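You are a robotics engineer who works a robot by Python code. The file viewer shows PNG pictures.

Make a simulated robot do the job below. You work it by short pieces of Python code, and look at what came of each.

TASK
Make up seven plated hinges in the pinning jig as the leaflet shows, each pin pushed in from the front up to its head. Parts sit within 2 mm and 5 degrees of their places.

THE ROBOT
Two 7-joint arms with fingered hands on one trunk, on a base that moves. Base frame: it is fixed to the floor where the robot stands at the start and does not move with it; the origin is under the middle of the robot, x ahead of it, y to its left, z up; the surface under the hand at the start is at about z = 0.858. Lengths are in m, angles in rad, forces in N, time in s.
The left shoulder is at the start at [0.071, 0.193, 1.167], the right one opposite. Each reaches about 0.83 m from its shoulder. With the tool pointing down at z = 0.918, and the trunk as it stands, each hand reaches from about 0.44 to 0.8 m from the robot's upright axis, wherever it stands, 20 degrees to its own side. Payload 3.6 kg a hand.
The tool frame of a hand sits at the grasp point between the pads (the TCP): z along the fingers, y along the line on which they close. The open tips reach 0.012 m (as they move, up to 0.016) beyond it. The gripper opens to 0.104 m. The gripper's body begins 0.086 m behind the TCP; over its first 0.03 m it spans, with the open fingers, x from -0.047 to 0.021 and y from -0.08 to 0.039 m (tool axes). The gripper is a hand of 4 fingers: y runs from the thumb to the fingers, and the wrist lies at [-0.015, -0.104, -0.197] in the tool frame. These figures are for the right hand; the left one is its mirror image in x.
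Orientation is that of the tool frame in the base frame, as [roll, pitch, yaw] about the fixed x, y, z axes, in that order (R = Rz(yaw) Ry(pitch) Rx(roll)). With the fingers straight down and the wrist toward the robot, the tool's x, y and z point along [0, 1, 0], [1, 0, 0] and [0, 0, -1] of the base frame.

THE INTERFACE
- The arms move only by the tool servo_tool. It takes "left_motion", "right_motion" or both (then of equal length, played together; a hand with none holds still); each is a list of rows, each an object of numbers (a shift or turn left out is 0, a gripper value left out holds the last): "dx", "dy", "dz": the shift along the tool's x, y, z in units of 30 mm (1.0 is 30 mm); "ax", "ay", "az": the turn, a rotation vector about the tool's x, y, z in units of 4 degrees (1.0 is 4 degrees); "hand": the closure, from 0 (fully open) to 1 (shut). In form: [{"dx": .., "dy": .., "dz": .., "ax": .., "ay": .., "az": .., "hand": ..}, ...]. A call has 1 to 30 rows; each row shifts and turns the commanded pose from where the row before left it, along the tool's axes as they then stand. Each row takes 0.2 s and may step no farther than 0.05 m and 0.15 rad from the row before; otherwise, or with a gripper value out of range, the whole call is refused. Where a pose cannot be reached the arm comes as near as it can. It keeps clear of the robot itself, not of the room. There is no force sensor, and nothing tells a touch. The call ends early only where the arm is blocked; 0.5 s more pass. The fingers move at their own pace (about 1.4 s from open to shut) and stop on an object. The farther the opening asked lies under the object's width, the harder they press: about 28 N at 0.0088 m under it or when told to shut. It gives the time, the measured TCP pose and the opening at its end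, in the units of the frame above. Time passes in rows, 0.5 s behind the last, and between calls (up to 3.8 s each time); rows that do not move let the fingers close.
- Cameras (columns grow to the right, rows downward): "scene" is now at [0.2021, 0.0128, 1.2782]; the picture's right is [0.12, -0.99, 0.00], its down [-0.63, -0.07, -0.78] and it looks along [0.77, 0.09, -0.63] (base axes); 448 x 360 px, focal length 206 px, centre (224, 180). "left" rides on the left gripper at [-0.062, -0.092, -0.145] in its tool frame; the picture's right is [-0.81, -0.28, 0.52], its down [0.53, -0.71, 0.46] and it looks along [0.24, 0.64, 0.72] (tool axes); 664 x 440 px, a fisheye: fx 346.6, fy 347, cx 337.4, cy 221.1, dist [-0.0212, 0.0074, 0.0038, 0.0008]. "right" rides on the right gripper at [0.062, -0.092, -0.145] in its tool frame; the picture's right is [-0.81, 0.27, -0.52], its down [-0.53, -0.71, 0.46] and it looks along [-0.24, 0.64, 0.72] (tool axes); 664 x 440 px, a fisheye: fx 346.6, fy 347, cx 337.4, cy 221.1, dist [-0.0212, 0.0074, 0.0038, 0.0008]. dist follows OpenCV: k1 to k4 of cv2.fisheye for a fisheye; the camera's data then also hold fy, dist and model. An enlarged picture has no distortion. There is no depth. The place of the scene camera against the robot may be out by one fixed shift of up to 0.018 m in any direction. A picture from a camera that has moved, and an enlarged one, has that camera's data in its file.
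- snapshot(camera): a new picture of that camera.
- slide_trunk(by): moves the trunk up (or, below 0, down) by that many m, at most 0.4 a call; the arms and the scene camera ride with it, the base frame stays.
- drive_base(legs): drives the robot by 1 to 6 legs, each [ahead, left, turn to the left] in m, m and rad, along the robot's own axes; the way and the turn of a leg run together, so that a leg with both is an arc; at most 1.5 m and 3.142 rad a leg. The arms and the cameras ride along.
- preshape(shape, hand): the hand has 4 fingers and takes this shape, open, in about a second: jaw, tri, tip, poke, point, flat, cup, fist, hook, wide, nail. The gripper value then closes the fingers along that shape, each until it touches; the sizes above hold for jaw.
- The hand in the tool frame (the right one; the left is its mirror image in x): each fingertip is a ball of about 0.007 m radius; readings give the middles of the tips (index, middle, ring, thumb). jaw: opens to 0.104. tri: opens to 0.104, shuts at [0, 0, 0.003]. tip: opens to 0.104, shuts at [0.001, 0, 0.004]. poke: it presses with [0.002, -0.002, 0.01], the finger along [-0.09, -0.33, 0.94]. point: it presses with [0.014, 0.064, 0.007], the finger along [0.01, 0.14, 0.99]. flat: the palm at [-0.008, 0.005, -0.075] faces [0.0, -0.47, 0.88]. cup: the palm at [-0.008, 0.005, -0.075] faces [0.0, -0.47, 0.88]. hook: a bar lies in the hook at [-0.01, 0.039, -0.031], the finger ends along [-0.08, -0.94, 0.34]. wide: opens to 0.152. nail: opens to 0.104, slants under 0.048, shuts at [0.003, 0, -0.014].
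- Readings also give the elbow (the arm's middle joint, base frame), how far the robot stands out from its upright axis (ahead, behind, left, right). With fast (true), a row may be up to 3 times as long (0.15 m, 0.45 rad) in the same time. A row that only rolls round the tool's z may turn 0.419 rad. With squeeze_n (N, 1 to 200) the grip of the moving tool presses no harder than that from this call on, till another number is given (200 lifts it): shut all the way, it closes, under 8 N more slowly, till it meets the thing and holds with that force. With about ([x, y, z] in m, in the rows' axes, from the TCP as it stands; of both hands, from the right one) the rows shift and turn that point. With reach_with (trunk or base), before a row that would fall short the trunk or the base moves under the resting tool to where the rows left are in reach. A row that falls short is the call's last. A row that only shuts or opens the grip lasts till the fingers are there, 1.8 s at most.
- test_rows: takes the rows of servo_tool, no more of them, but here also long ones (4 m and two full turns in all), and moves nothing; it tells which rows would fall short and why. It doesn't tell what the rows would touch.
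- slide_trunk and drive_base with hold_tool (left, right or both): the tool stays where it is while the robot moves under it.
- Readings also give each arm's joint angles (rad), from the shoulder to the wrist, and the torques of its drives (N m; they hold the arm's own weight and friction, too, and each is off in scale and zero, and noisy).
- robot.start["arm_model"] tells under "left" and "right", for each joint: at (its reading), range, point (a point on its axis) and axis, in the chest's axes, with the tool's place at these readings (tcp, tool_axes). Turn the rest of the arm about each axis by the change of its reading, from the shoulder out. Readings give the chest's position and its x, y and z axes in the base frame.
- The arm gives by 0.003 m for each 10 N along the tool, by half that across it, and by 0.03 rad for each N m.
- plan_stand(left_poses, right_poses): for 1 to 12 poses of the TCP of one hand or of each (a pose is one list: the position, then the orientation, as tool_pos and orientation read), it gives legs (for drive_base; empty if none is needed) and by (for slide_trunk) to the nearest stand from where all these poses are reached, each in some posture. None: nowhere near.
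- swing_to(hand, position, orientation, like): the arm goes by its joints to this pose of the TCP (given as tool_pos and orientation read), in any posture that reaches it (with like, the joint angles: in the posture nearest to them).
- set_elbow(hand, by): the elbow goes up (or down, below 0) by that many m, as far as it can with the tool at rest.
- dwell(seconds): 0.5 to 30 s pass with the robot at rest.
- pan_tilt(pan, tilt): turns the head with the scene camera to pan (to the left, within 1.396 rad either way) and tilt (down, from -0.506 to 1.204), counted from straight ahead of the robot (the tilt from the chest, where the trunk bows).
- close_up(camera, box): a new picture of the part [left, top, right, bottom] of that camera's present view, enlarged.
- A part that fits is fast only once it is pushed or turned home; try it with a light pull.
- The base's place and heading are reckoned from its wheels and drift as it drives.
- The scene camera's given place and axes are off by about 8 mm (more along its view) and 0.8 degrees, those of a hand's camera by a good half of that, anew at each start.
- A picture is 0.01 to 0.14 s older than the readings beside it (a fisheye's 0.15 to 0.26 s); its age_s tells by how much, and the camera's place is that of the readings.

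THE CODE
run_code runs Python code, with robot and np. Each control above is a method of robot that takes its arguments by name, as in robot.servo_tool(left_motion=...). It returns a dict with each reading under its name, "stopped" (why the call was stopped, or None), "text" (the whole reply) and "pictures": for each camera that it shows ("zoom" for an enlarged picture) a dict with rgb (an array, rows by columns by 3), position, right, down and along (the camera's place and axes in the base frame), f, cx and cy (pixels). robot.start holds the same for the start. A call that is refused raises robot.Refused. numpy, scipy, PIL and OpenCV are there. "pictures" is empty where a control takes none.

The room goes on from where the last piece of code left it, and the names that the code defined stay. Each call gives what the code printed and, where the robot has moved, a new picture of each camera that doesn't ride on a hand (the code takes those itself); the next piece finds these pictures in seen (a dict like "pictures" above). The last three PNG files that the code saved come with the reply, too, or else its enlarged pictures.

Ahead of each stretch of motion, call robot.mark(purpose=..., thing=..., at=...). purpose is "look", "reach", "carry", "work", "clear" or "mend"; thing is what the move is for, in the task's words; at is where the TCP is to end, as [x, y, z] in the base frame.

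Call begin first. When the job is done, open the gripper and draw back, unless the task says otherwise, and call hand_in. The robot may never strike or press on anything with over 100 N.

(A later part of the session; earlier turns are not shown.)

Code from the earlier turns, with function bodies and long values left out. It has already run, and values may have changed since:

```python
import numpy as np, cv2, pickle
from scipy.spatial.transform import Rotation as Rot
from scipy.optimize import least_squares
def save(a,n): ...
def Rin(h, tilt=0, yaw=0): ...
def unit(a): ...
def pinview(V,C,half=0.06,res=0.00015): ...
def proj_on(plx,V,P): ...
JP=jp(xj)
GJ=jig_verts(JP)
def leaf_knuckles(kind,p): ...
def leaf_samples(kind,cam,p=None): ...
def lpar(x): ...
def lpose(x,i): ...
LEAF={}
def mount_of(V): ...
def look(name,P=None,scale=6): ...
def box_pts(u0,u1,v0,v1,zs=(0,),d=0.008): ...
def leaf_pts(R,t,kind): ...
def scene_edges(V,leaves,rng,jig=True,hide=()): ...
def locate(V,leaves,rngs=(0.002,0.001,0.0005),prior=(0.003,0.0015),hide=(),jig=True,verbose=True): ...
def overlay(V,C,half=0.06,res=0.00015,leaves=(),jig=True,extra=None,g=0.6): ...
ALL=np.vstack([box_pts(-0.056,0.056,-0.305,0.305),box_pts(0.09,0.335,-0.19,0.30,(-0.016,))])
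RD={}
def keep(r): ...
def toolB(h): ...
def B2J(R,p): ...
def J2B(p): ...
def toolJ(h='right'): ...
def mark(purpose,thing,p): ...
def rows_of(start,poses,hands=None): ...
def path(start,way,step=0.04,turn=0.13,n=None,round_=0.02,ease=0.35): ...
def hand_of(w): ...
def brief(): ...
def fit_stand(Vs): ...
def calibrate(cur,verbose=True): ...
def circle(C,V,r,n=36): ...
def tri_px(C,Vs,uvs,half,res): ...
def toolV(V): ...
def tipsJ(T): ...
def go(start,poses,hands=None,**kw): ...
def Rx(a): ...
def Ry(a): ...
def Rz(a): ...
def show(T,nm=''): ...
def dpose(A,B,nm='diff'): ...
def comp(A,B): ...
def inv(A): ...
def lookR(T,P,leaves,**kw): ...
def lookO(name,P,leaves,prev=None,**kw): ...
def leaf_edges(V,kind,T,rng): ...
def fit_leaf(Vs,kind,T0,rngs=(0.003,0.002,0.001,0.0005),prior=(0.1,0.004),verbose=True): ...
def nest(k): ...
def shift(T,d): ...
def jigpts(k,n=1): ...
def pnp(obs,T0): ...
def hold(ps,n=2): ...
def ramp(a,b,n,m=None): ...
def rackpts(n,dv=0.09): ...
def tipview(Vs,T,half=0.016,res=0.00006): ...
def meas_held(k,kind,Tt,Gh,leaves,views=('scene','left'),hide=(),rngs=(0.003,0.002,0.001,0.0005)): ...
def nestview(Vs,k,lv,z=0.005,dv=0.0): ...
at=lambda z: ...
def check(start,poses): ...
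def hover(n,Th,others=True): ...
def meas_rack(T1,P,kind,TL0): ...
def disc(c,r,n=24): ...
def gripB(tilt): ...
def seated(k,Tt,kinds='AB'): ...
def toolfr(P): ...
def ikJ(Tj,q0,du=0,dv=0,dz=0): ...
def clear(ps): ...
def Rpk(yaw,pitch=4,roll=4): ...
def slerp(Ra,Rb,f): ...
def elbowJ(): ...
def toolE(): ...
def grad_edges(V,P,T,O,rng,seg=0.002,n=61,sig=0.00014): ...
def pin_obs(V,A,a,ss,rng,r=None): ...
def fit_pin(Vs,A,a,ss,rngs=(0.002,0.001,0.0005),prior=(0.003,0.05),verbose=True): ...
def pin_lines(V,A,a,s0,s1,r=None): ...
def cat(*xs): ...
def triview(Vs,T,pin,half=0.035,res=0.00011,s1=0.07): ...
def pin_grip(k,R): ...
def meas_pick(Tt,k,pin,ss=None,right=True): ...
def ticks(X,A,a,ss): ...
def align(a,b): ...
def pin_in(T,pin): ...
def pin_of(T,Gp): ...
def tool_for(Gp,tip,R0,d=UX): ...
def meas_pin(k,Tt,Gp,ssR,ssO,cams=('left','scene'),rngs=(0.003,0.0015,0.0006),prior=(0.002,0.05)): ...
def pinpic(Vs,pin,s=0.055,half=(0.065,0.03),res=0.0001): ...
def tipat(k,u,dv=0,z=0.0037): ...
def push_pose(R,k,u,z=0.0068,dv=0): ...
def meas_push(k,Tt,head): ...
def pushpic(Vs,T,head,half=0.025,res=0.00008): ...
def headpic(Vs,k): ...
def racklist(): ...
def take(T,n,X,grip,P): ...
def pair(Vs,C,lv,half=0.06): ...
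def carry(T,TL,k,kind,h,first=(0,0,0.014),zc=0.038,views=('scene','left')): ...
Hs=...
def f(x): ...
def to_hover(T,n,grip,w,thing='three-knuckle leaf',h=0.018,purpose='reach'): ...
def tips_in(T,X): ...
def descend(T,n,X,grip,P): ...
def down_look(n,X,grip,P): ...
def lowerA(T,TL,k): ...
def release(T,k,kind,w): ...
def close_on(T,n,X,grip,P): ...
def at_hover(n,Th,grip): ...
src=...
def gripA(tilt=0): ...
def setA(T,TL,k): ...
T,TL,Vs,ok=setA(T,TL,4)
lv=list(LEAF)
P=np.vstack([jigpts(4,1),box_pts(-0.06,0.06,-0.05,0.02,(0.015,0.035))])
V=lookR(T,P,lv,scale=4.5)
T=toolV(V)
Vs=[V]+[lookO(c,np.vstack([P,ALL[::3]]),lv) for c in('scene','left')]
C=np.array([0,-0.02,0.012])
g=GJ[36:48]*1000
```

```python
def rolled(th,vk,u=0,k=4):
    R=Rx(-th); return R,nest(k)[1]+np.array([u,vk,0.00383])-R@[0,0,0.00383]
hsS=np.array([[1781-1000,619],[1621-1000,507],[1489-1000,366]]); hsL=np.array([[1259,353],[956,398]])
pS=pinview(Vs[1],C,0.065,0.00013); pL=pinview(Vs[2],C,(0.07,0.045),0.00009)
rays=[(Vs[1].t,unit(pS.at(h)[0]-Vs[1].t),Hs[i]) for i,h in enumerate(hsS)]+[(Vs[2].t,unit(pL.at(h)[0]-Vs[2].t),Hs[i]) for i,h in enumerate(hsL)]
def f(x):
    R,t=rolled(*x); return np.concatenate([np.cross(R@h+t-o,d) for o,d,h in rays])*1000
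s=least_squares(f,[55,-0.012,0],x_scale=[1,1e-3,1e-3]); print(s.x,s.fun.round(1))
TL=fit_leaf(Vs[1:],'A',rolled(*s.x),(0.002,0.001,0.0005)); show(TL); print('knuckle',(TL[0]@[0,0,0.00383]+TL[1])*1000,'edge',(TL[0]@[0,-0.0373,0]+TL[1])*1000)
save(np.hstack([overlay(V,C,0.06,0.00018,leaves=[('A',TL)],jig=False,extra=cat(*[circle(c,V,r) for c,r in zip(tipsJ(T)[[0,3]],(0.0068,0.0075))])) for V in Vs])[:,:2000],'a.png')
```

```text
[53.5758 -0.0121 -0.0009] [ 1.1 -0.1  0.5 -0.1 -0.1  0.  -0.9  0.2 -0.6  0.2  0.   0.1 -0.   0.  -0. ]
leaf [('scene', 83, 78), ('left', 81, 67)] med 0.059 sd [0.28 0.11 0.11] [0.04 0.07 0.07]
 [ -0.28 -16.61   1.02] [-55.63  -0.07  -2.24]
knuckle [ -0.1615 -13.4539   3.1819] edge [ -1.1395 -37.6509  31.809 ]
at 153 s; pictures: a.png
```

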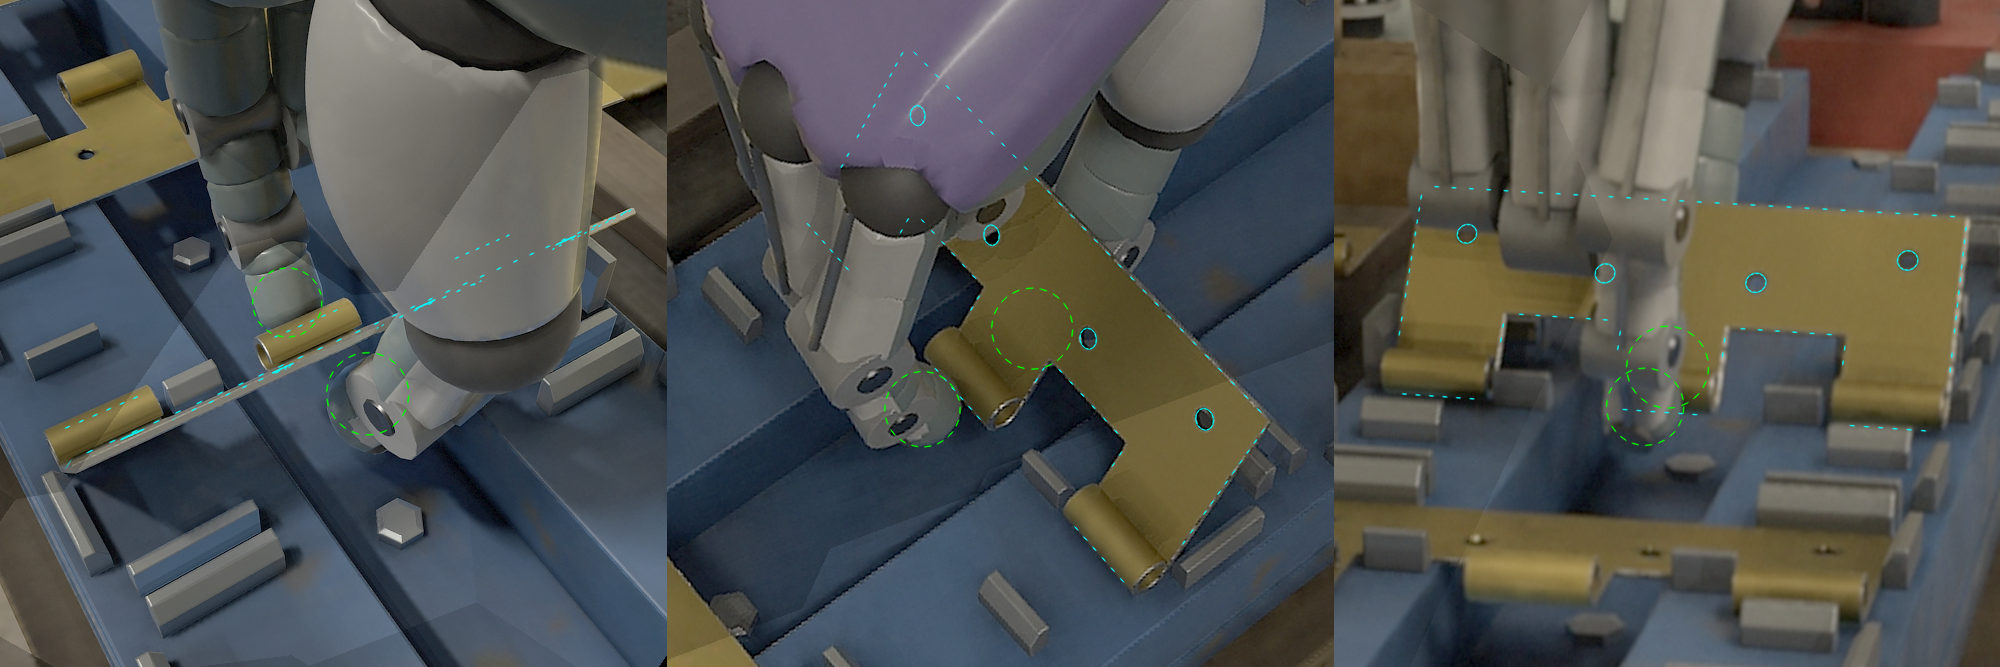

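```python
mark('mend','three-knuckle leaf tilted in nest 4',T[1]+[0,-0.009,0])
T1=shift(T,[-0.0008,-0.009,0]); ps=hold(path(T,[T1],n=8,ease=0.2),3)
hs=[hand_of(w) for w in np.linspace(0.022,0.062,8)]+[None]*3
go(T,ps,hs,squeeze_n=200); brief()
P=np.vstack([jigpts(4,1),box_pts(-0.06,0.06,-0.06,0.02,(0.015,))])
V=lookR(T1,P,lv,scale=4.5); T=toolV(V); dpose(T,T1,'tool err')
Vs=[V]+[lookO(c,np.vstack([P,ALL[::3]]),lv) for c in('scene','left')]
C=np.array([0,-0.025,0.005])
save(np.hstack([overlay(V,C,0.065,0.00013,jig=False) for V in Vs[:2]]),'a.png'); save(overlay(Vs[2],C,(0.07,0.045),0.00009,jig=False),'b.png')
```

```text
t 155.7 tcpJ [  0.5 -25.4   7.2] rpy [174.9  -0.9 179.7] w 0.0624 q [1.744, 1.323, -1.534, 2.199, 1.93, -0.88, -0.93]
 tips [[0.0002, 0.0378, 0.0041], [-0.0089, -0.0045, -0.0475], [-0.0247, -0.0068, -0.056], [-0.0005, -0.0391, 0.0036]]
right n 260 in 232 med 0.072 rot [ 0.1  0.7 -0.5] shift [ 0.16 -0.77  0.05] sd [0.18 0.1  0.21]
tool err [ 0.11 -0.78  0.01] [ 0.01  0.04 -0.03]
scene n 2217 in 1896 med 0.076 rot [ 0.5 -0.3  0.2] shift [0.15 0.3  0.35] sd [0.04 0.05 0.05]
left n 1174 in 987 med 0.083 rot [ 0.5 -0.8  0.5] shift [ 0.32  0.16 -0.11] sd [0.08 0.08 0.07]
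at 156 s; pictures: scene, a.png, b.png
```

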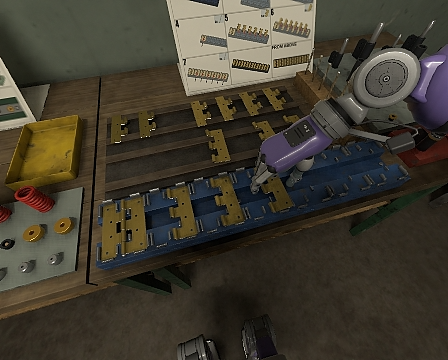

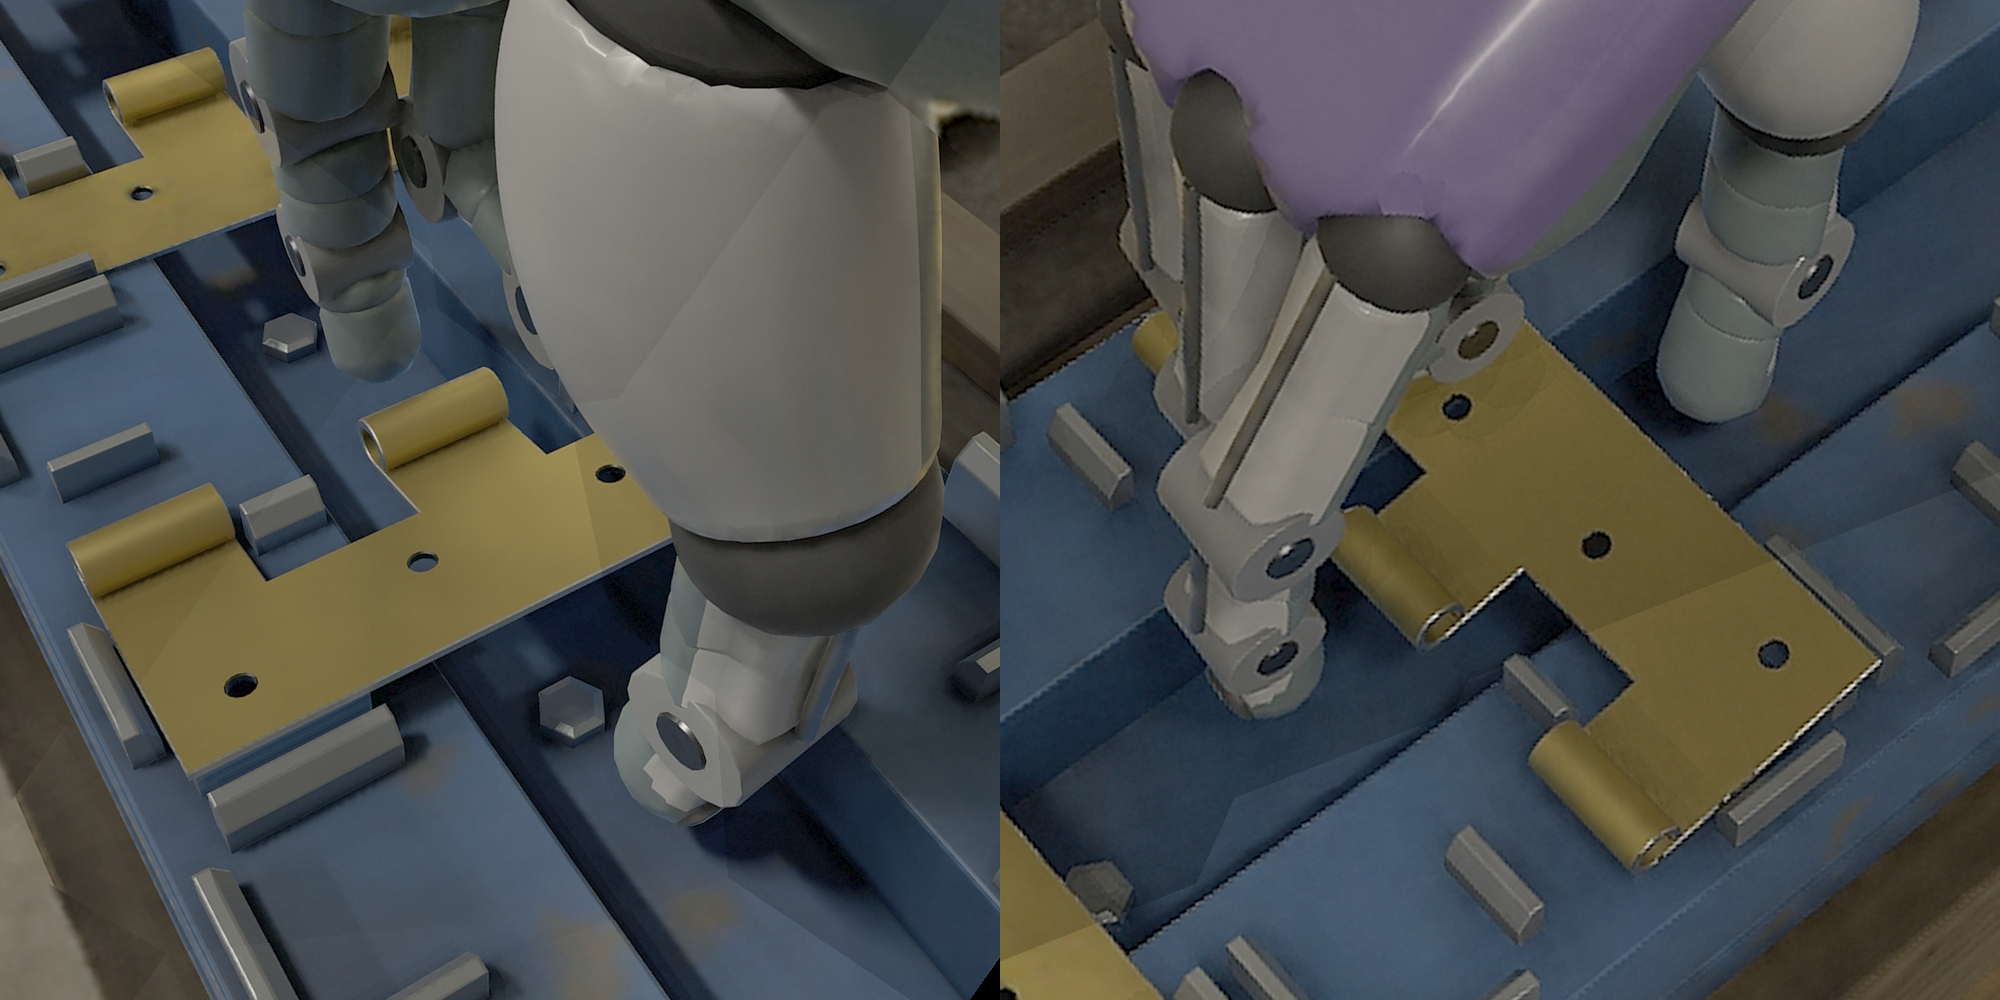

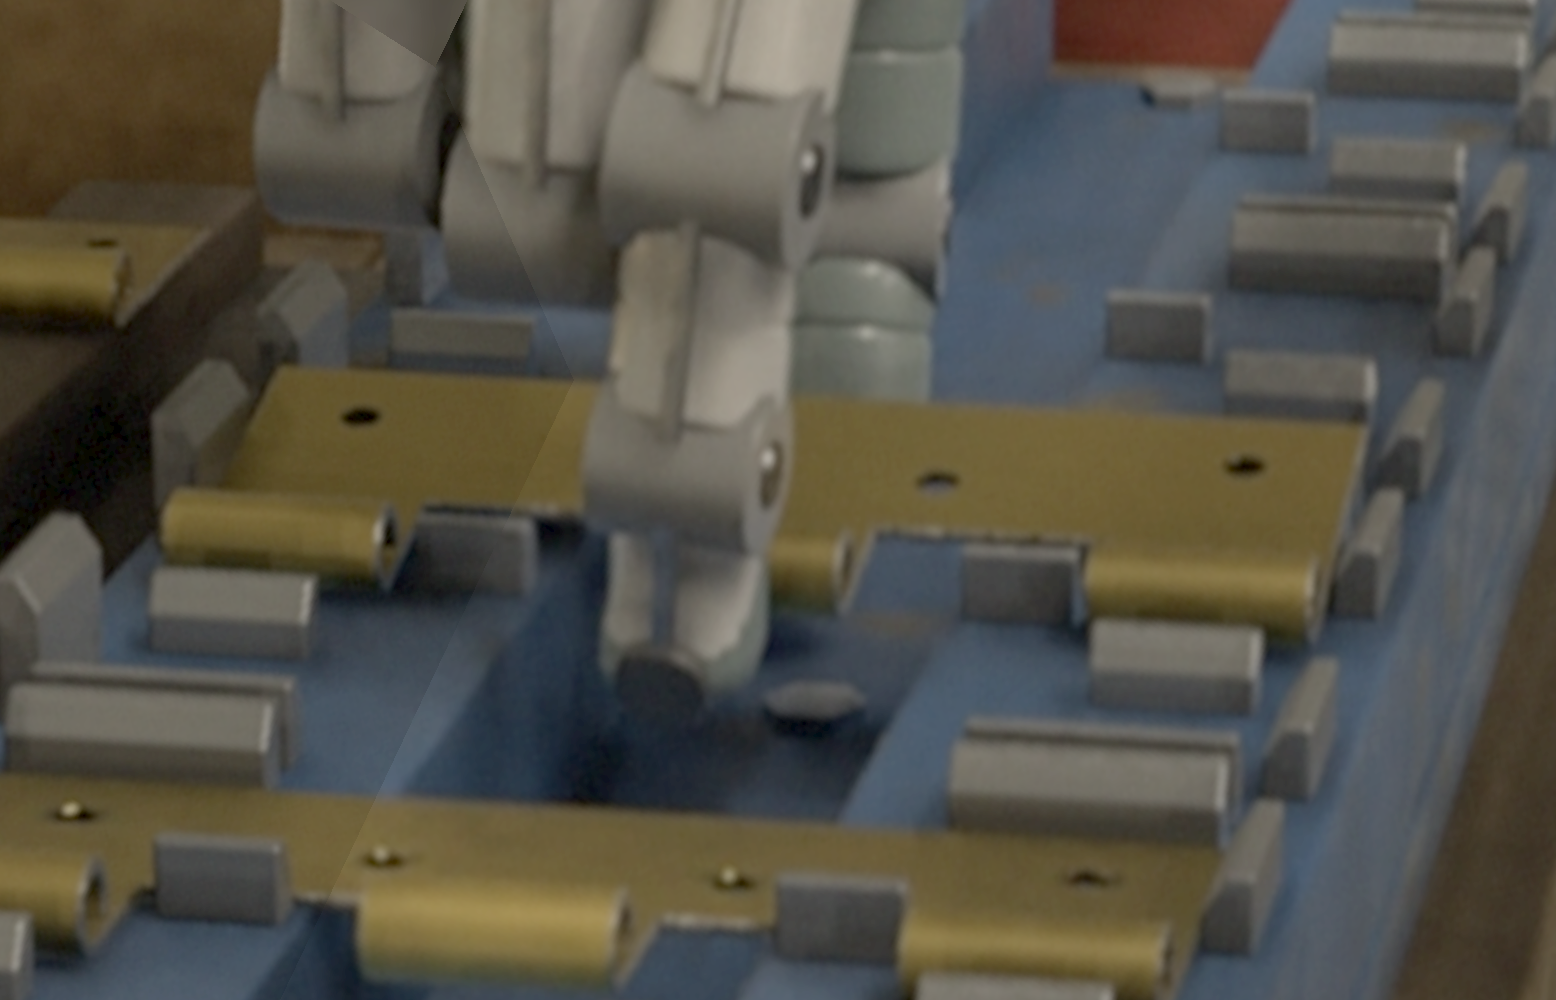

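```python
best=None
for vk in (-0.008,-0.006,-0.004):
    Y=fit_leaf(Vs,'A',rolled(13,vk),(0.003,0.002,0.001,0.0005)); show(Y)
TL=Y; print('knuckle',(TL[0]@[0,0,0.00383]+TL[1])*1000,'edge',(TL[0]@[0,-0.0373,0]+TL[1])*1000); print((tipsJ(T)*1000).round(1)); show(T)
save(np.hstack([overlay(V,C,0.06,0.00018,leaves=[('A',TL)],jig=False,extra=cat(*[circle(c,V,r) for c,r in zip(tipsJ(T)[[0,3]],(0.0068,0.0075))])) for V in Vs])[:,:2000],'a.png')
```

```text
leaf [('right', 92, 92), ('scene', 92, 89), ('left', 88, 65)] med 0.066 sd [0.15 0.06 0.07] [0.03 0.04 0.04]
 [ 0.27 -7.91  0.3 ] [-12.49  -0.07  -0.52]
leaf [('right', 92, 92), ('scene', 92, 89), ('left', 88, 65)] med 0.066 sd [0.15 0.06 0.07] [0.03 0.04 0.04]
 [ 0.27 -7.91  0.3 ] [-12.49  -0.07  -0.52]
leaf [('right', 92, 92), ('scene', 92, 88), ('left', 88, 65)] med 0.066 sd [0.15 0.06 0.07] [0.03 0.04 0.04]
 [ 0.27 -7.91  0.3 ] [-12.49  -0.07  -0.52]
knuckle [ 0.2743 -7.0844  4.0393] edge [ -0.0681 -44.3281   8.3689]
[[  0.8  12.3   4.5]
 [ 10.3 -34.5  52. ]
 [ 26.2 -37.6  60.1]
 [  0.8 -64.4  -1.8]]
 [  0.71 -25.76   5.27] [174.96  -0.9  179.6 ]
at 156 s; pictures: a.png
```

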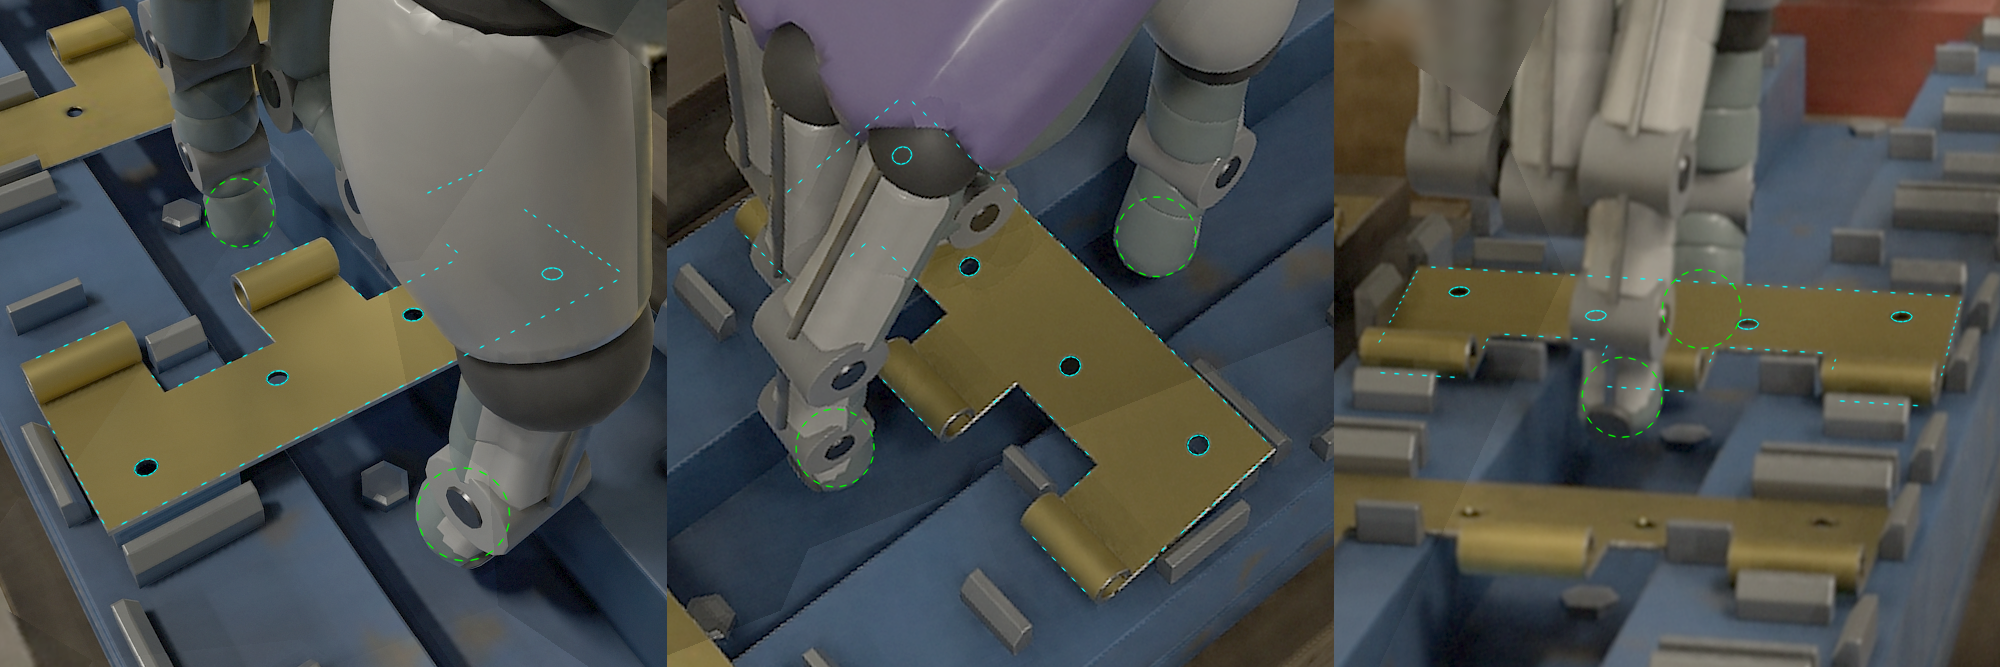

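```python
T1=shift(T,[-0.0005,0.0192,0.0098])
mark('mend','three-knuckle leaf tilted in nest 4',T1[1])
ps=hold([shift(T,[0,0.002,0.004]),shift(T,[-0.0003,0.006,0.0085]),shift(T,[-0.0005,0.011,0.010]),shift(T,[-0.0005,0.015,0.010]),shift(T,[-0.0005,0.0177,0.010]),T1],3)
go(T,ps); brief()
S=[lookO(c,np.vstack([P,ALL[::3]]),lv) for c in('scene','left')]
V=lookR(T1,P,lv,scale=4.5); T=toolV(V); dpose(T,T1,'tool err'); Vs=[V]+S
TL=fit_leaf(Vs,'A',nest(4),(0.003,0.002,0.001,0.0005)); dpose(TL,nest(4),'A in nest')
save(nestview(Vs,4,[('A',TL)],z=0.0,dv=-0.015)[:,:2000],'a.png')
```

```text
t 157.5 tcpJ [-0.8 -5.6 16.6] rpy [174.9  -0.8 179.7] w 0.0626 q [1.799, 1.279, -1.567, 2.232, 1.892, -0.862, -0.834]
 tips [[0.0002, 0.0378, 0.0041], [-0.0089, -0.0045, -0.0475], [-0.0247, -0.0068, -0.056], [-0.0005, -0.0391, 0.0036]]
scene n 2212 in 1896 med 0.080 rot [ 0.6 -0.3  0.2] shift [0.1  0.23 0.34] sd [0.04 0.05 0.05]
left n 1189 in 992 med 0.087 rot [ 0.8 -0.9  0.5] shift [ 0.3   0.09 -0.12] sd [0.08 0.08 0.07]
right n 254 in 239 med 0.060 rot [ 0.4 -0.5  0.8] shift [-0.82  0.85 -0.29] sd [0.18 0.11 0.24]
tool err [-0.84  0.96 -0.23] [ 0.02 -0.03  0.05]
leaf [('right', 78, 72), ('scene', 95, 90), ('left', 30, 20)] med 0.064 sd [0.17 0.11 0.07] [0.04 0.03 0.05]
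A in nest [ 0.02 -0.12 -0.07] [ 0.42  0.03 -0.03]
at 158 s; pictures: scene, a.png
```

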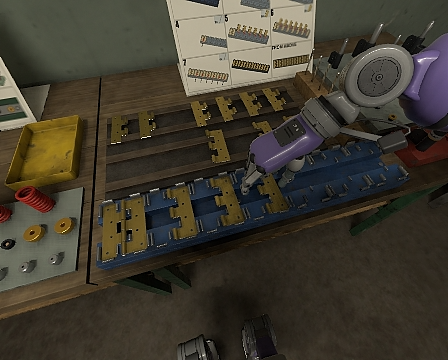

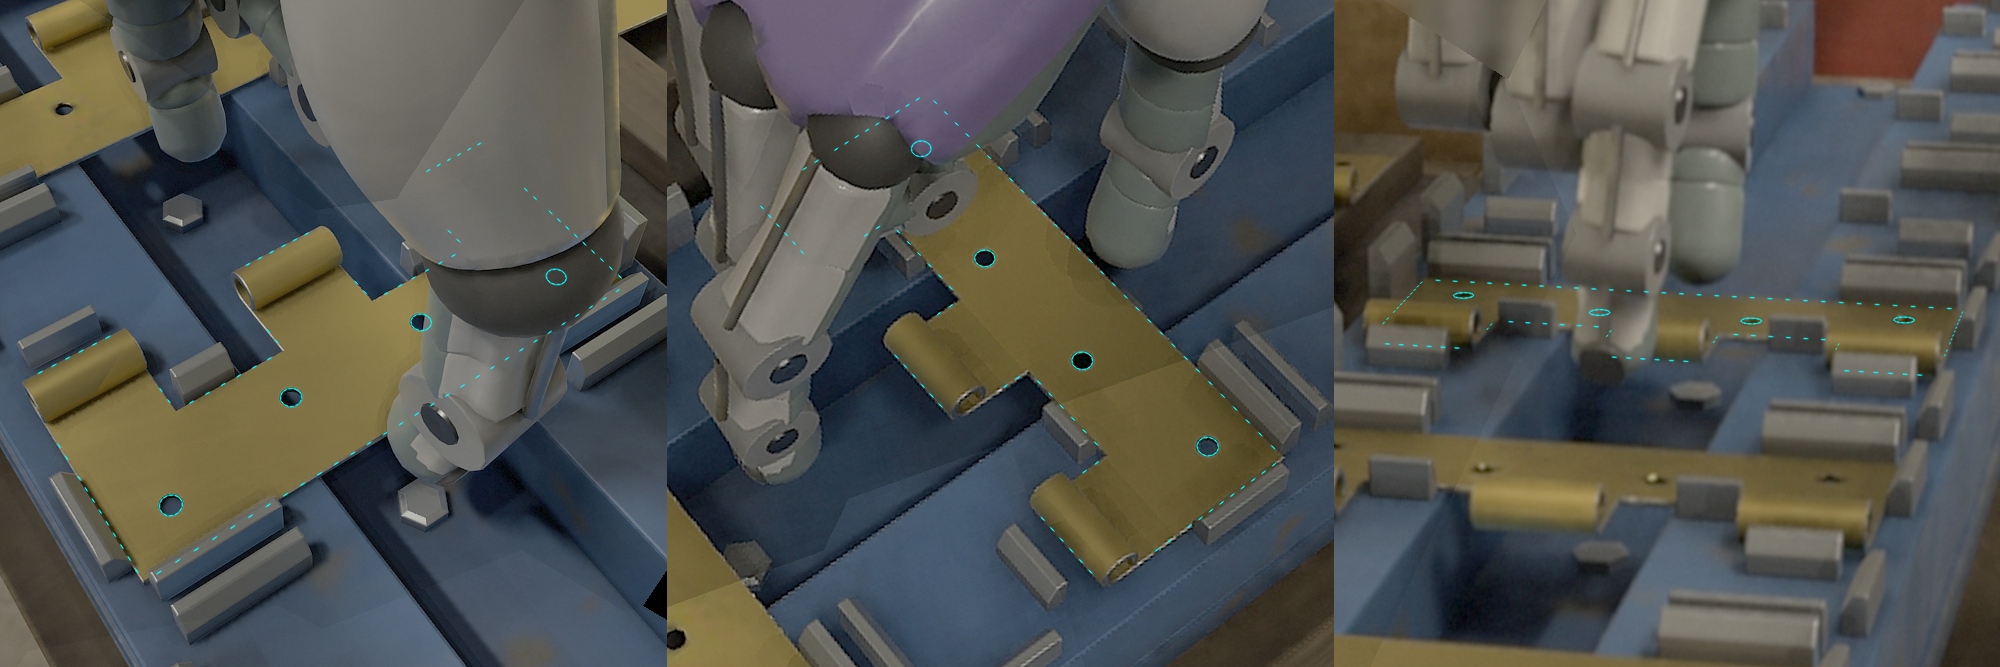

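```python
LEAF['A#4']=TL
src='''
def gripA(tilt=0):
    R=Rx(6.0)@Rin('right',tilt); return R,np.array([-0.0002,-0.0168,0.0010])-R@[0,0,0.0037]
def lowerA(T,TL,k,z=0.0075):
    Gh=comp(inv(T),TL); at=lambda z:comp(shift(nest(k),[-0.0009,-0.0003,z]),inv(Gh)); Tt=at(z)
    go(T,hold([at(0.0135),at(0.01),Tt],3)); brief()
    return meas_held(k,'A',Tt,Gh,list(LEAF),views=('scene',))
def setA(T,TL,k):
    T,TL,Vs=lowerA(T,TL,k)
    d=TL[1]-nest(k)[1]; a=np.degrees(Rot.from_matrix(TL[0]).as_rotvec())
    ok=abs(d[2]-0.0075)<0.002 and -0.0017<d[0]<0.0004 and abs(d[1])<0.0012 and np.abs(a).max()<2 and abs(a[2])<1 and RD['right_grip_width']>0.031
    if ok:
        T,Vs=release(T,k,'A',0.047); TL=LEAF['A#%d'%k]
        ok=abs(TL[1][2])<0.0006 and np.abs(np.degrees(Rot.from_matrix(TL[0]).as_rotvec())).max()<0.8
    save(nestview(Vs,k,[('A',TL)],z=0.0,dv=-0.015)[:,:2000],'a.png'); print('ok',ok)
    return T,TL,Vs,ok
'''
open('/workdir/runs/start0/lib26.py','w').write(src); exec(src)
gA=gripA(0)
Th=to_hover(T,'A4',gA,0.047)
T,X,Vs,P=at_hover('A4',Th,gA)
T,X,Vs=descend(T,'A4',X,gA,P)
save(pair(Vs,X[1]+[0,-0.017,0],[('A',X)]),'a.png')
```

```text
t 160.2 tcpJ [153.8  47.3   7.8] rpy [173.8  -0.1 176.4] w 0.0452 q [1.81, 0.833, -1.494, 1.648, 1.97, -0.937, -0.918]
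 tips [[-0.0004, 0.0294, 0.0042], [-0.0089, -0.0045, -0.0475], [-0.0254, -0.0071, -0.055], [0.0005, -0.0299, 0.0025]]
scene n 2219 in 1866 med 0.077 rot [ 0.6 -0.3  0.2] shift [0.22 0.21 0.3 ] sd [0.04 0.05 0.05]
right n 820 in 727 med 0.061 rot [3.4 2.4 1.1] shift [ 0.26  0.42 -0.43] sd [0.07 0.03 0.05]
leaf [('right', 93, 91), ('scene', 136, 131)] med 0.062 sd [0.21 0.07 0.05] [0.05 0.03 0.06]
leaf vs model [-0.02  0.07  0.03] [ 0.1  -0.03  0.02]
tool err [-0.19  0.98 -0.26] [0.2  0.14 0.07]
vs reading [-0.52  0.16  0.26] [-0.02  0.06  0.06]
tips, pinch in leaf ([[-0.0, 13.4, 21.4], [-0.9, -45.7, 16.8]], [-0.4, -15.9, 18.7])
scene n 2152 in 1816 med 0.081 rot [ 0.5 -0.4  0.2] shift [0.03 0.29 0.37] sd [0.04 0.05 0.05]
right n 699 in 619 med 0.069 rot [1.7 2.9 0.6] shift [ 0.75 -0.21  0.94] sd [0.09 0.03 0.05]
tool err [0.29 0.07 0.9 ] [0.1  0.17 0.04]
vs reading [-0.42  0.37 -0.34] [ 0.1   0.16 -0.07]
leaf [('right', 90, 88), ('scene', 108, 99)] med 0.058 sd [0.22 0.1  0.06] [0.05 0.03 0.07]
leaf moved [-0.02  0.   -0.01] [-0.05  0.01  0.02]
tips, pinch in leaf ([[0.5, 12.6, 4.5], [-0.4, -46.6, -0.1]], [0.1, -16.7, 1.9])
at 162 s; pictures: scene, a.png
```

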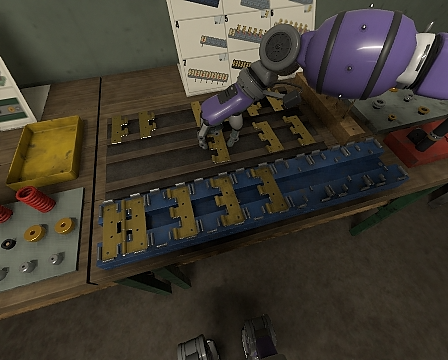

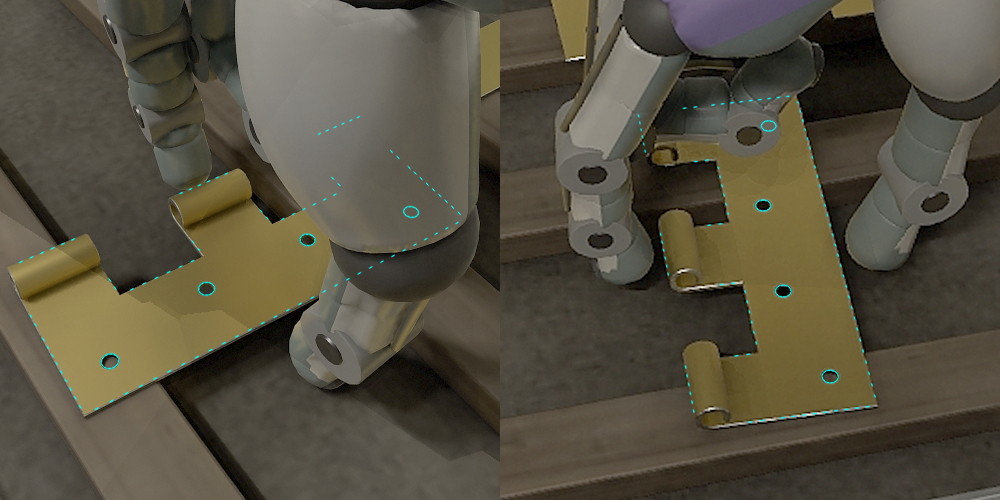

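```python
src='''
def close_on(T,n,X,grip,P):
    Tg=comp(X,grip); e=X[0].T@(T[1]-Tg[1]); c=np.array([e[0]*0.5 if abs(e[0])>0.0007 else 0,0,e[2]*0.9 if (e[2]>0.00045 or e[2]<-0.0008) else 0])
    if c.any():
        Tg=(T[0],T[1]-X[0]@c); print('corrected by',(-c*1000).round(2))
        go(T,[Tg]*5,[None,1.0,None,None,None],squeeze_n=5)
    else:
        Tg=T; go(T,[Tg]*4,[1.0,None,None,None],squeeze_n=5)
    brief()
    out=down_look(n,X,comp(inv(X),Tg),P); LEAF.pop(n,None)
    return out
def descend(T,n,X,grip,P,bias=(-0.0002,0,-0.0006)):
    Tg=shift(comp(X,grip),bias)
    go(T,hold(path(T,[(Tg[0],Tg[1]+(T[1]-Tg[1])*[0,0,0.55]),Tg],n=4,round_=0.004,ease=0.8),2))
    return down_look(n,X,grip,P)
def pinch_of(T,X): return (T[1]+T[0]@[0,0,0.0037]-X[1])@X[0]*1000
'''
open('/workdir/runs/start0/lib27.py','w').write(src); exec(src)
T,TL,Vs=close_on(T,'A4',X,gA,P)
save(pair(Vs,X[1]+[0,-0.017,0],[('A',TL)]),'a.png')
p=pinch_of(T,TL)
if abs(p[0])<0.8 and 0.4<p[2]<1.65:
    T,TL,Vs=carry(T,TL,5,'A',0.016); print(tips_in(T,TL))
    save(nestview(Vs,5,[('A',TL)],z=0.01,dv=-0.015)[:,:2000],'b.png')
```

```text
corrected by [-0.  -0.  -0.8]
t 163.3 tcpJ [153.2  45.4 -10.3] rpy [174.2   0.  176.5] w 0.038 q [1.792, 0.824, -1.527, 1.621, 1.976, -0.906, -0.956]
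 tips [[0.0001, 0.024, 0.0041], [-0.0082, -0.0045, -0.0548], [-0.0249, -0.0071, -0.0632], [-0.0002, -0.0279, 0.003]]
scene n 2165 in 1822 med 0.080 rot [ 0.7 -0.2  0.3] shift [0.13 0.21 0.39] sd [0.04 0.05 0.05]
right n 687 in 600 med 0.060 rot [-4.8 -0.6 -0.2] shift [ 0.09 -0.41  0.66] sd [0.08 0.03 0.05]
tool err [ 0.19 -1.07  0.23] [-0.27 -0.03 -0.01]
vs reading [0.81 0.16 0.9 ] [ 0.11  0.11 -0.08]
leaf [('right', 90, 86), ('scene', 102, 96)] med 0.073 sd [0.23 0.11 0.07] [0.05 0.03 0.07]
leaf moved [-0.36 -2.88  0.47] [0.74 0.01 0.34]
tips, pinch in leaf ([[0.5, 9.1, 2.8], [0.5, -42.7, -0.8]], [0.4, -14.9, 1.0])
t 167.0 tcpJ [   0.8 -102.9   20.6] rpy [174.6   0.2 179.6] w 0.038 q [1.724, 1.499, -1.477, 2.1, 2.129, -1.014, -1.23]
 tips [[0.0001, 0.024, 0.0041], [-0.0089, -0.0029, -0.0572], [-0.0255, -0.0054, -0.0631], [-0.0002, -0.0279, 0.003]]
right n 344 in 306 med 0.059 rot [ 3.6 -1.8 -1.1] shift [-0.11 -0.75 -1.86] sd [0.12 0.09 0.17]
tool err [ 0.25 -0.33 -1.38] [ 0.21 -0.1  -0.06]
scene n 2302 in 1981 med 0.074 rot [ 0.6 -0.2  0.2] shift [0.2  0.2  0.39] sd [0.04 0.05 0.04]
left n 1177 in 998 med 0.079 rot [ 0.7 -0.9  0.6] shift [ 0.3   0.09 -0.13] sd [0.07 0.08 0.07]
leaf [('right', 87, 86), ('scene', 94, 88), ('left', 49, 30)] med 0.067 sd [0.13 0.07 0.08] [0.04 0.04 0.04]
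slip [-0.03  0.2  -0.08] [ 1.27 -0.92 -0.27]
leaf vs nest [ 0.25 -0.11 14.6 ] [ 1.48 -1.02 -0.34]
([[0.5, 8.9, 2.7], [0.7, -42.9, 0.3]], [0.6, -15.0, 1.4])
at 167 s; pictures: scene, a.png, b.png
```

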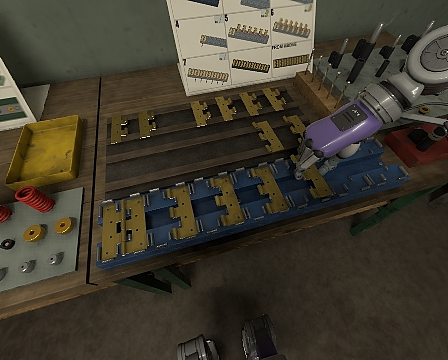

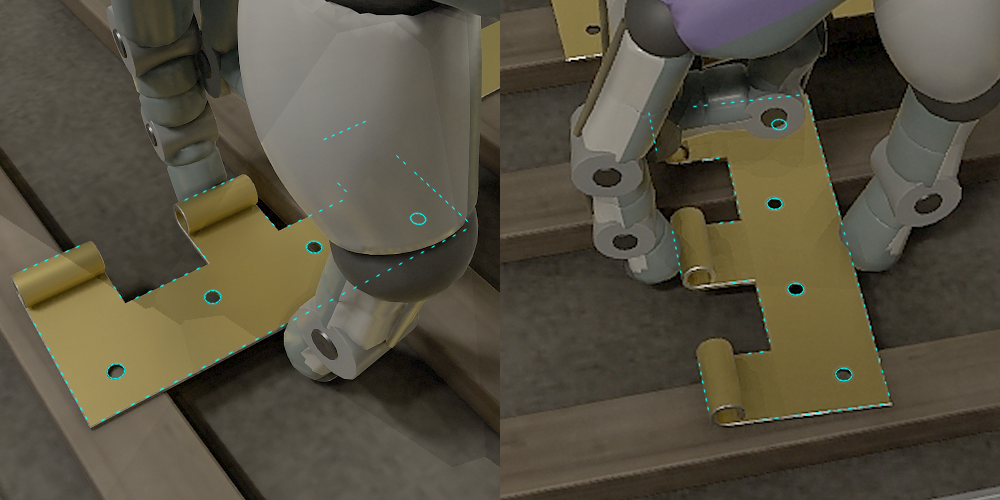

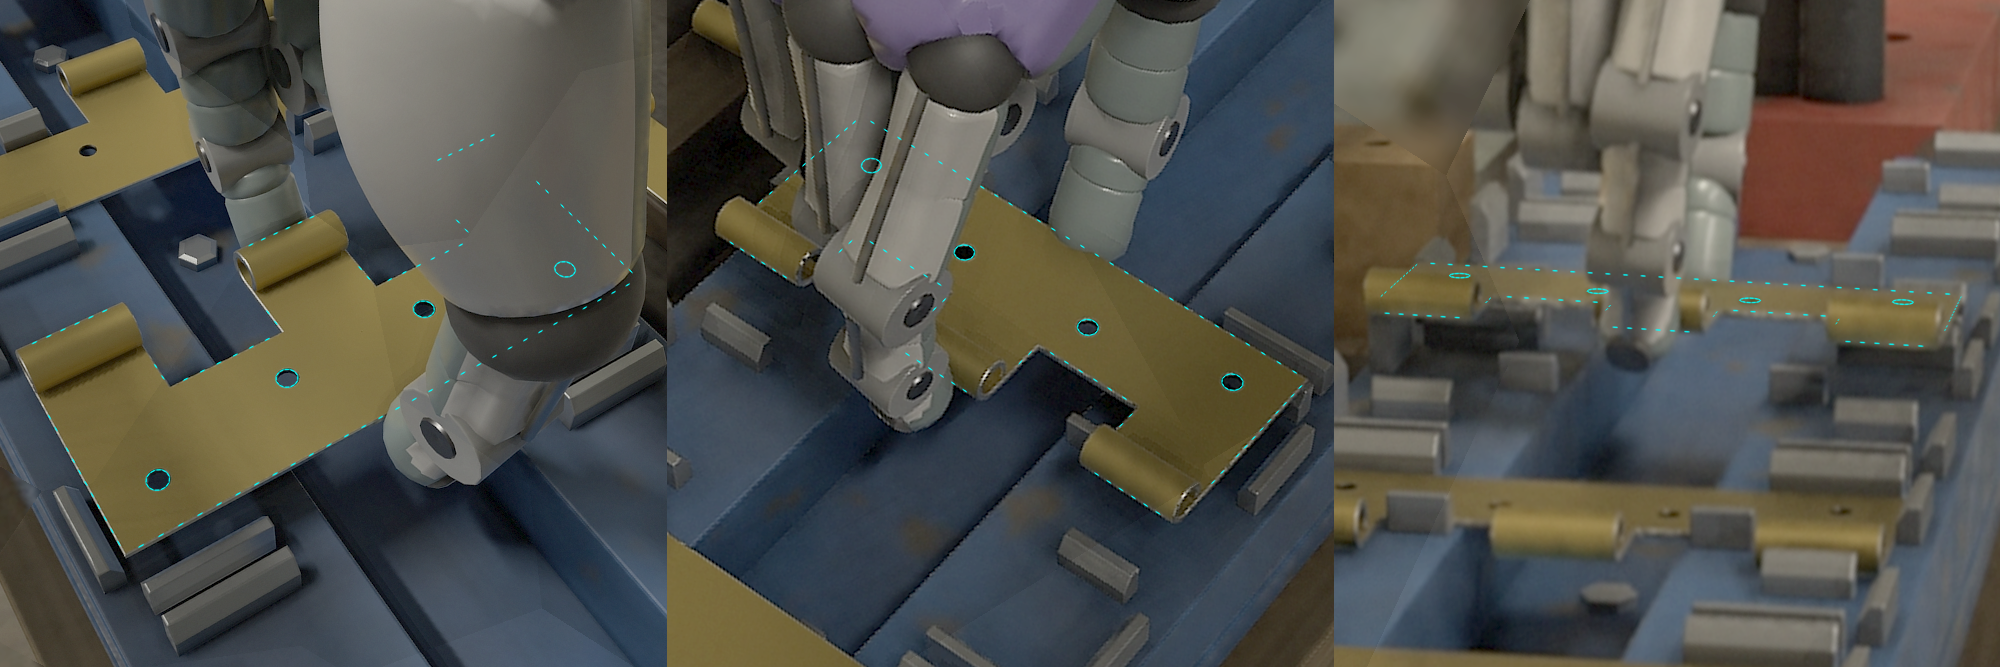

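```python
T,TL,Vs,ok=setA(T,TL,5)
```

```text
t 168.3 tcpJ [  -1.  -102.1   14.3] rpy [ 176.5   -0.8 -179.8] w 0.038 q [1.721, 1.478, -1.478, 2.1, 2.086, -1.028, -1.194]
 tips [[0.0001, 0.024, 0.0041], [-0.0089, -0.0029, -0.0572], [-0.0255, -0.0054, -0.0631], [-0.0002, -0.0279, 0.003]]
right n 508 in 462 med 0.049 rot [-6.8 -2.4  1.8] shift [-0.15  0.95  0.37] sd [0.09 0.09 0.13]
tool err [ 0.02  0.1  -0.15] [-0.39 -0.14  0.11]
scene n 2308 in 1981 med 0.075 rot [ 0.5 -0.3  0.2] shift [0.09 0.2  0.38] sd [0.04 0.05 0.04]
leaf [('right', 87, 87), ('scene', 94, 90)] med 0.044 sd [0.18 0.1  0.07] [0.04 0.04 0.05]
slip [ 0.03 -0.03  0.1 ] [ 0.03 -0.04 -0.01]
leaf vs nest [-0.86 -0.27  7.34] [-0.36 -0.18  0.1 ]
t 169.6 tcpJ [  -1.  -102.1   14.6] rpy [ 176.5   -0.8 -179.8] w 0.0465 q [1.721, 1.478, -1.478, 2.1, 2.086, -1.028, -1.194]
 tips [[0.0004, 0.0299, 0.0043], [-0.0095, -0.0045, -0.0495], [-0.0247, -0.0076, -0.0573], [0.0005, -0.0321, 0.0026]]
scene n 2289 in 1961 med 0.075 rot [ 0.6 -0.2  0.2] shift [0.18 0.22 0.38] sd [0.04 0.05 0.05]
left n 1137 in 918 med 0.090 rot [ 0.8 -1.5  0.5] shift [ 0.22 -0.08 -0.25] sd [0.08 0.08 0.08]
right n 509 in 471 med 0.051 rot [ 0.1 -0.2  0.3] shift [ 0.07 -0.02  0.22] sd [0.08 0.09 0.13]
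leaf [('right', 81, 77), ('scene', 81, 77), ('left', 23, 15)] med 0.069 sd [0.16 0.1  0.08] [0.04 0.04 0.05]
A in nest [-0.11 -0.08 -0.11] [ 0.2   0.07 -0.05]
ok True
at 170 s; pictures: scene, a.png
```

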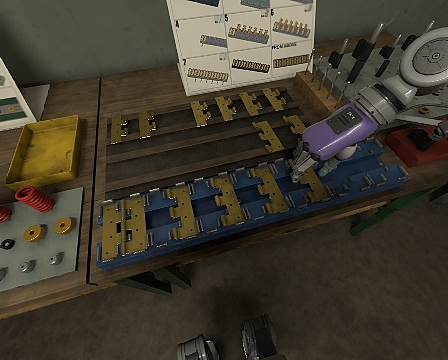

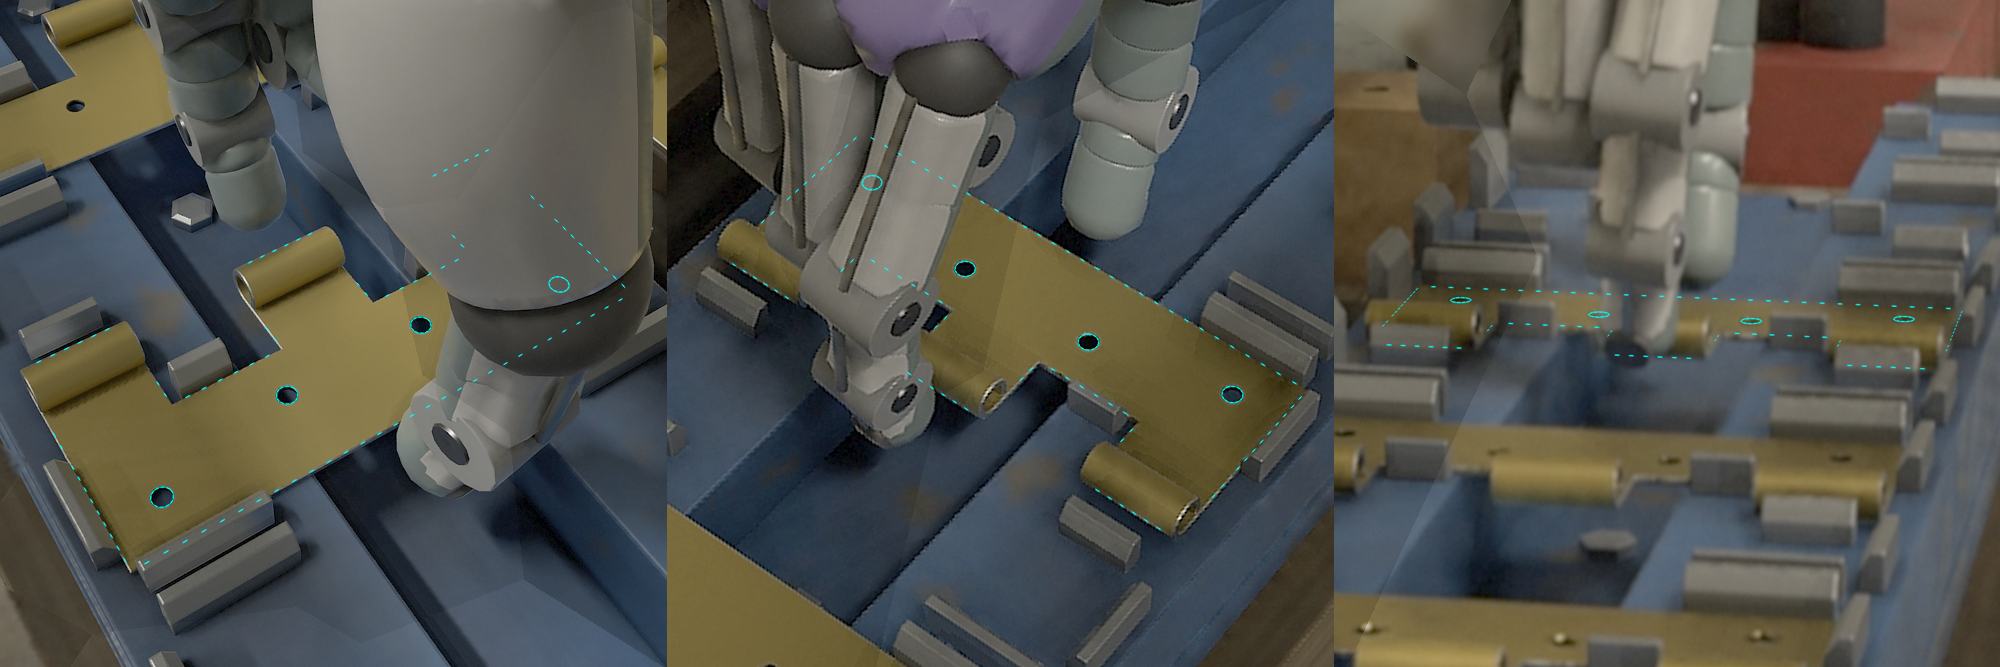

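```python
src='''
def gripA(tilt=0):
    R=Rx(6.8)@Rin('right',tilt); return R,np.array([-0.0003,-0.0165,0.00145])-R@[0,0,0.0037]
def pickA(T,n,w=0.047):
    gA=gripA(0)
    Th=to_hover(T,n,gA,w)
    T,X,Vs,P=at_hover(n,Th,gA)
    assert np.abs(T[1]-Th[1]).max()<0.003
    T,X,Vs=descend(T,n,X,gA,P)
    assert np.abs(T[1]-comp(X,gA)[1]).max()<0.0016
    T,TL,Vs=close_on(T,n,X,gA,P)
    save(pair(Vs,X[1]+[0,-0.017,0],[('A',TL)]),'a.png')
    p=pinch_of(T,TL); return T,TL,Vs,(abs(p[0])<0.8 and 0.6<p[2]<1.95)
'''
open('/workdir/runs/start0/lib28.py','w').write(src); exec(src)
T,TL,Vs,ok=pickA(T,'A6'); print('ok',ok)
if ok:
    T,TL,Vs=carry(T,TL,6,'A',0.017); print(tips_in(T,TL))
    save(nestview(Vs,6,[('A',TL)],z=0.01,dv=-0.015)[:,:2000],'b.png')
```

```text
t 172.1 tcpJ [149.  -80.4   8.3] rpy [ 172.9    0.1 -178.1] w 0.0469 q [1.768, 1.021, -1.449, 1.477, 2.189, -1.182, -1.363]
 tips [[0.0004, 0.0299, 0.0043], [-0.0083, -0.0035, -0.0478], [-0.025, -0.0076, -0.0558], [0.0005, -0.0321, 0.0026]]
scene n 2264 in 1904 med 0.078 rot [ 0.6 -0.3  0.2] shift [0.21 0.2  0.32] sd [0.04 0.05 0.04]
right n 869 in 778 med 0.067 rot [ 3.9  1.5 -1.8] shift [-0.16  0.09 -1.23] sd [0.06 0.03 0.05]
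leaf [('right', 93, 93), ('scene', 123, 120)] med 0.065 sd [0.17 0.07 0.06] [0.04 0.03 0.05]
leaf vs model [-0.03  0.03  0.09] [0.17 0.03 0.03]
tool err [-0.16  0.5  -0.9 ] [ 0.22  0.09 -0.11]
vs reading [-0.8   0.24 -0.47] [-0.11  0.16  0.04]
tips, pinch in leaf ([[-0.8, 13.8, 21.5], [-1.0, -47.9, 15.8]], [-0.4, -15.9, 18.5])
scene n 2257 in 1900 med 0.076 rot [ 0.6 -0.3  0.2] shift [0.07 0.22 0.32] sd [0.04 0.05 0.04]
right n 808 in 718 med 0.071 rot [ 0.1 -0.9 -3.4] shift [-0.87  0.34  0.96] sd [0.06 0.03 0.04]
tool err [-0.39  0.15  1.02] [ 0.   -0.05 -0.19]
vs reading [-0.97 -0.91  1.35] [ 0.07 -0.    0.04]
leaf [('right', 92, 89), ('scene', 99, 96)] med 0.059 sd [0.17 0.1  0.08] [0.05 0.04 0.05]
leaf moved [-0.03  0.01  0.01] [-0.01  0.04 -0.  ]
tips, pinch in leaf ([[-1.0, 13.4, 5.4], [-1.3, -48.4, -0.3]], [-0.6, -16.4, 2.5])
corrected by [-0.   -0.   -0.91]
t 175.4 tcpJ [148.9 -81.1  -7.5] rpy [ 173.2    0.1 -178.2] w 0.036 q [1.735, 1.009, -1.447, 1.456, 2.18, -1.164, -1.391]
 tips [[0.0002, 0.0241, 0.0036], [-0.0092, -0.0045, -0.0548], [-0.0254, -0.0078, -0.0635], [0.0003, -0.028, 0.0028]]
scene n 2263 in 1903 med 0.075 rot [ 0.6 -0.4  0.2] shift [0.11 0.2  0.36] sd [0.04 0.05 0.04]
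right n 825 in 735 med 0.073 rot [-2.4 -0.4 -0.5] shift [ 0.47 -0.64  0.69] sd [0.06 0.03 0.04]
tool err [ 0.57 -0.99  0.46] [-0.14 -0.02 -0.03]
vs reading [-0.32 -0.43 -1.2 ] [0.05 0.04 0.07]
leaf [('right', 87, 84), ('scene', 97, 94)] med 0.056 sd [0.19 0.09 0.08] [0.05 0.04 0.05]
leaf moved [ 0.09 -2.4  -0.05] [-0.05  0.11 -0.11]
tips, pinch in leaf ([[-0.3, 9.0, 5.0], [-0.4, -42.9, -0.3]], [-0.1, -15.0, 2.0])
ok False
at 175 s; pictures: scene, a.png
```

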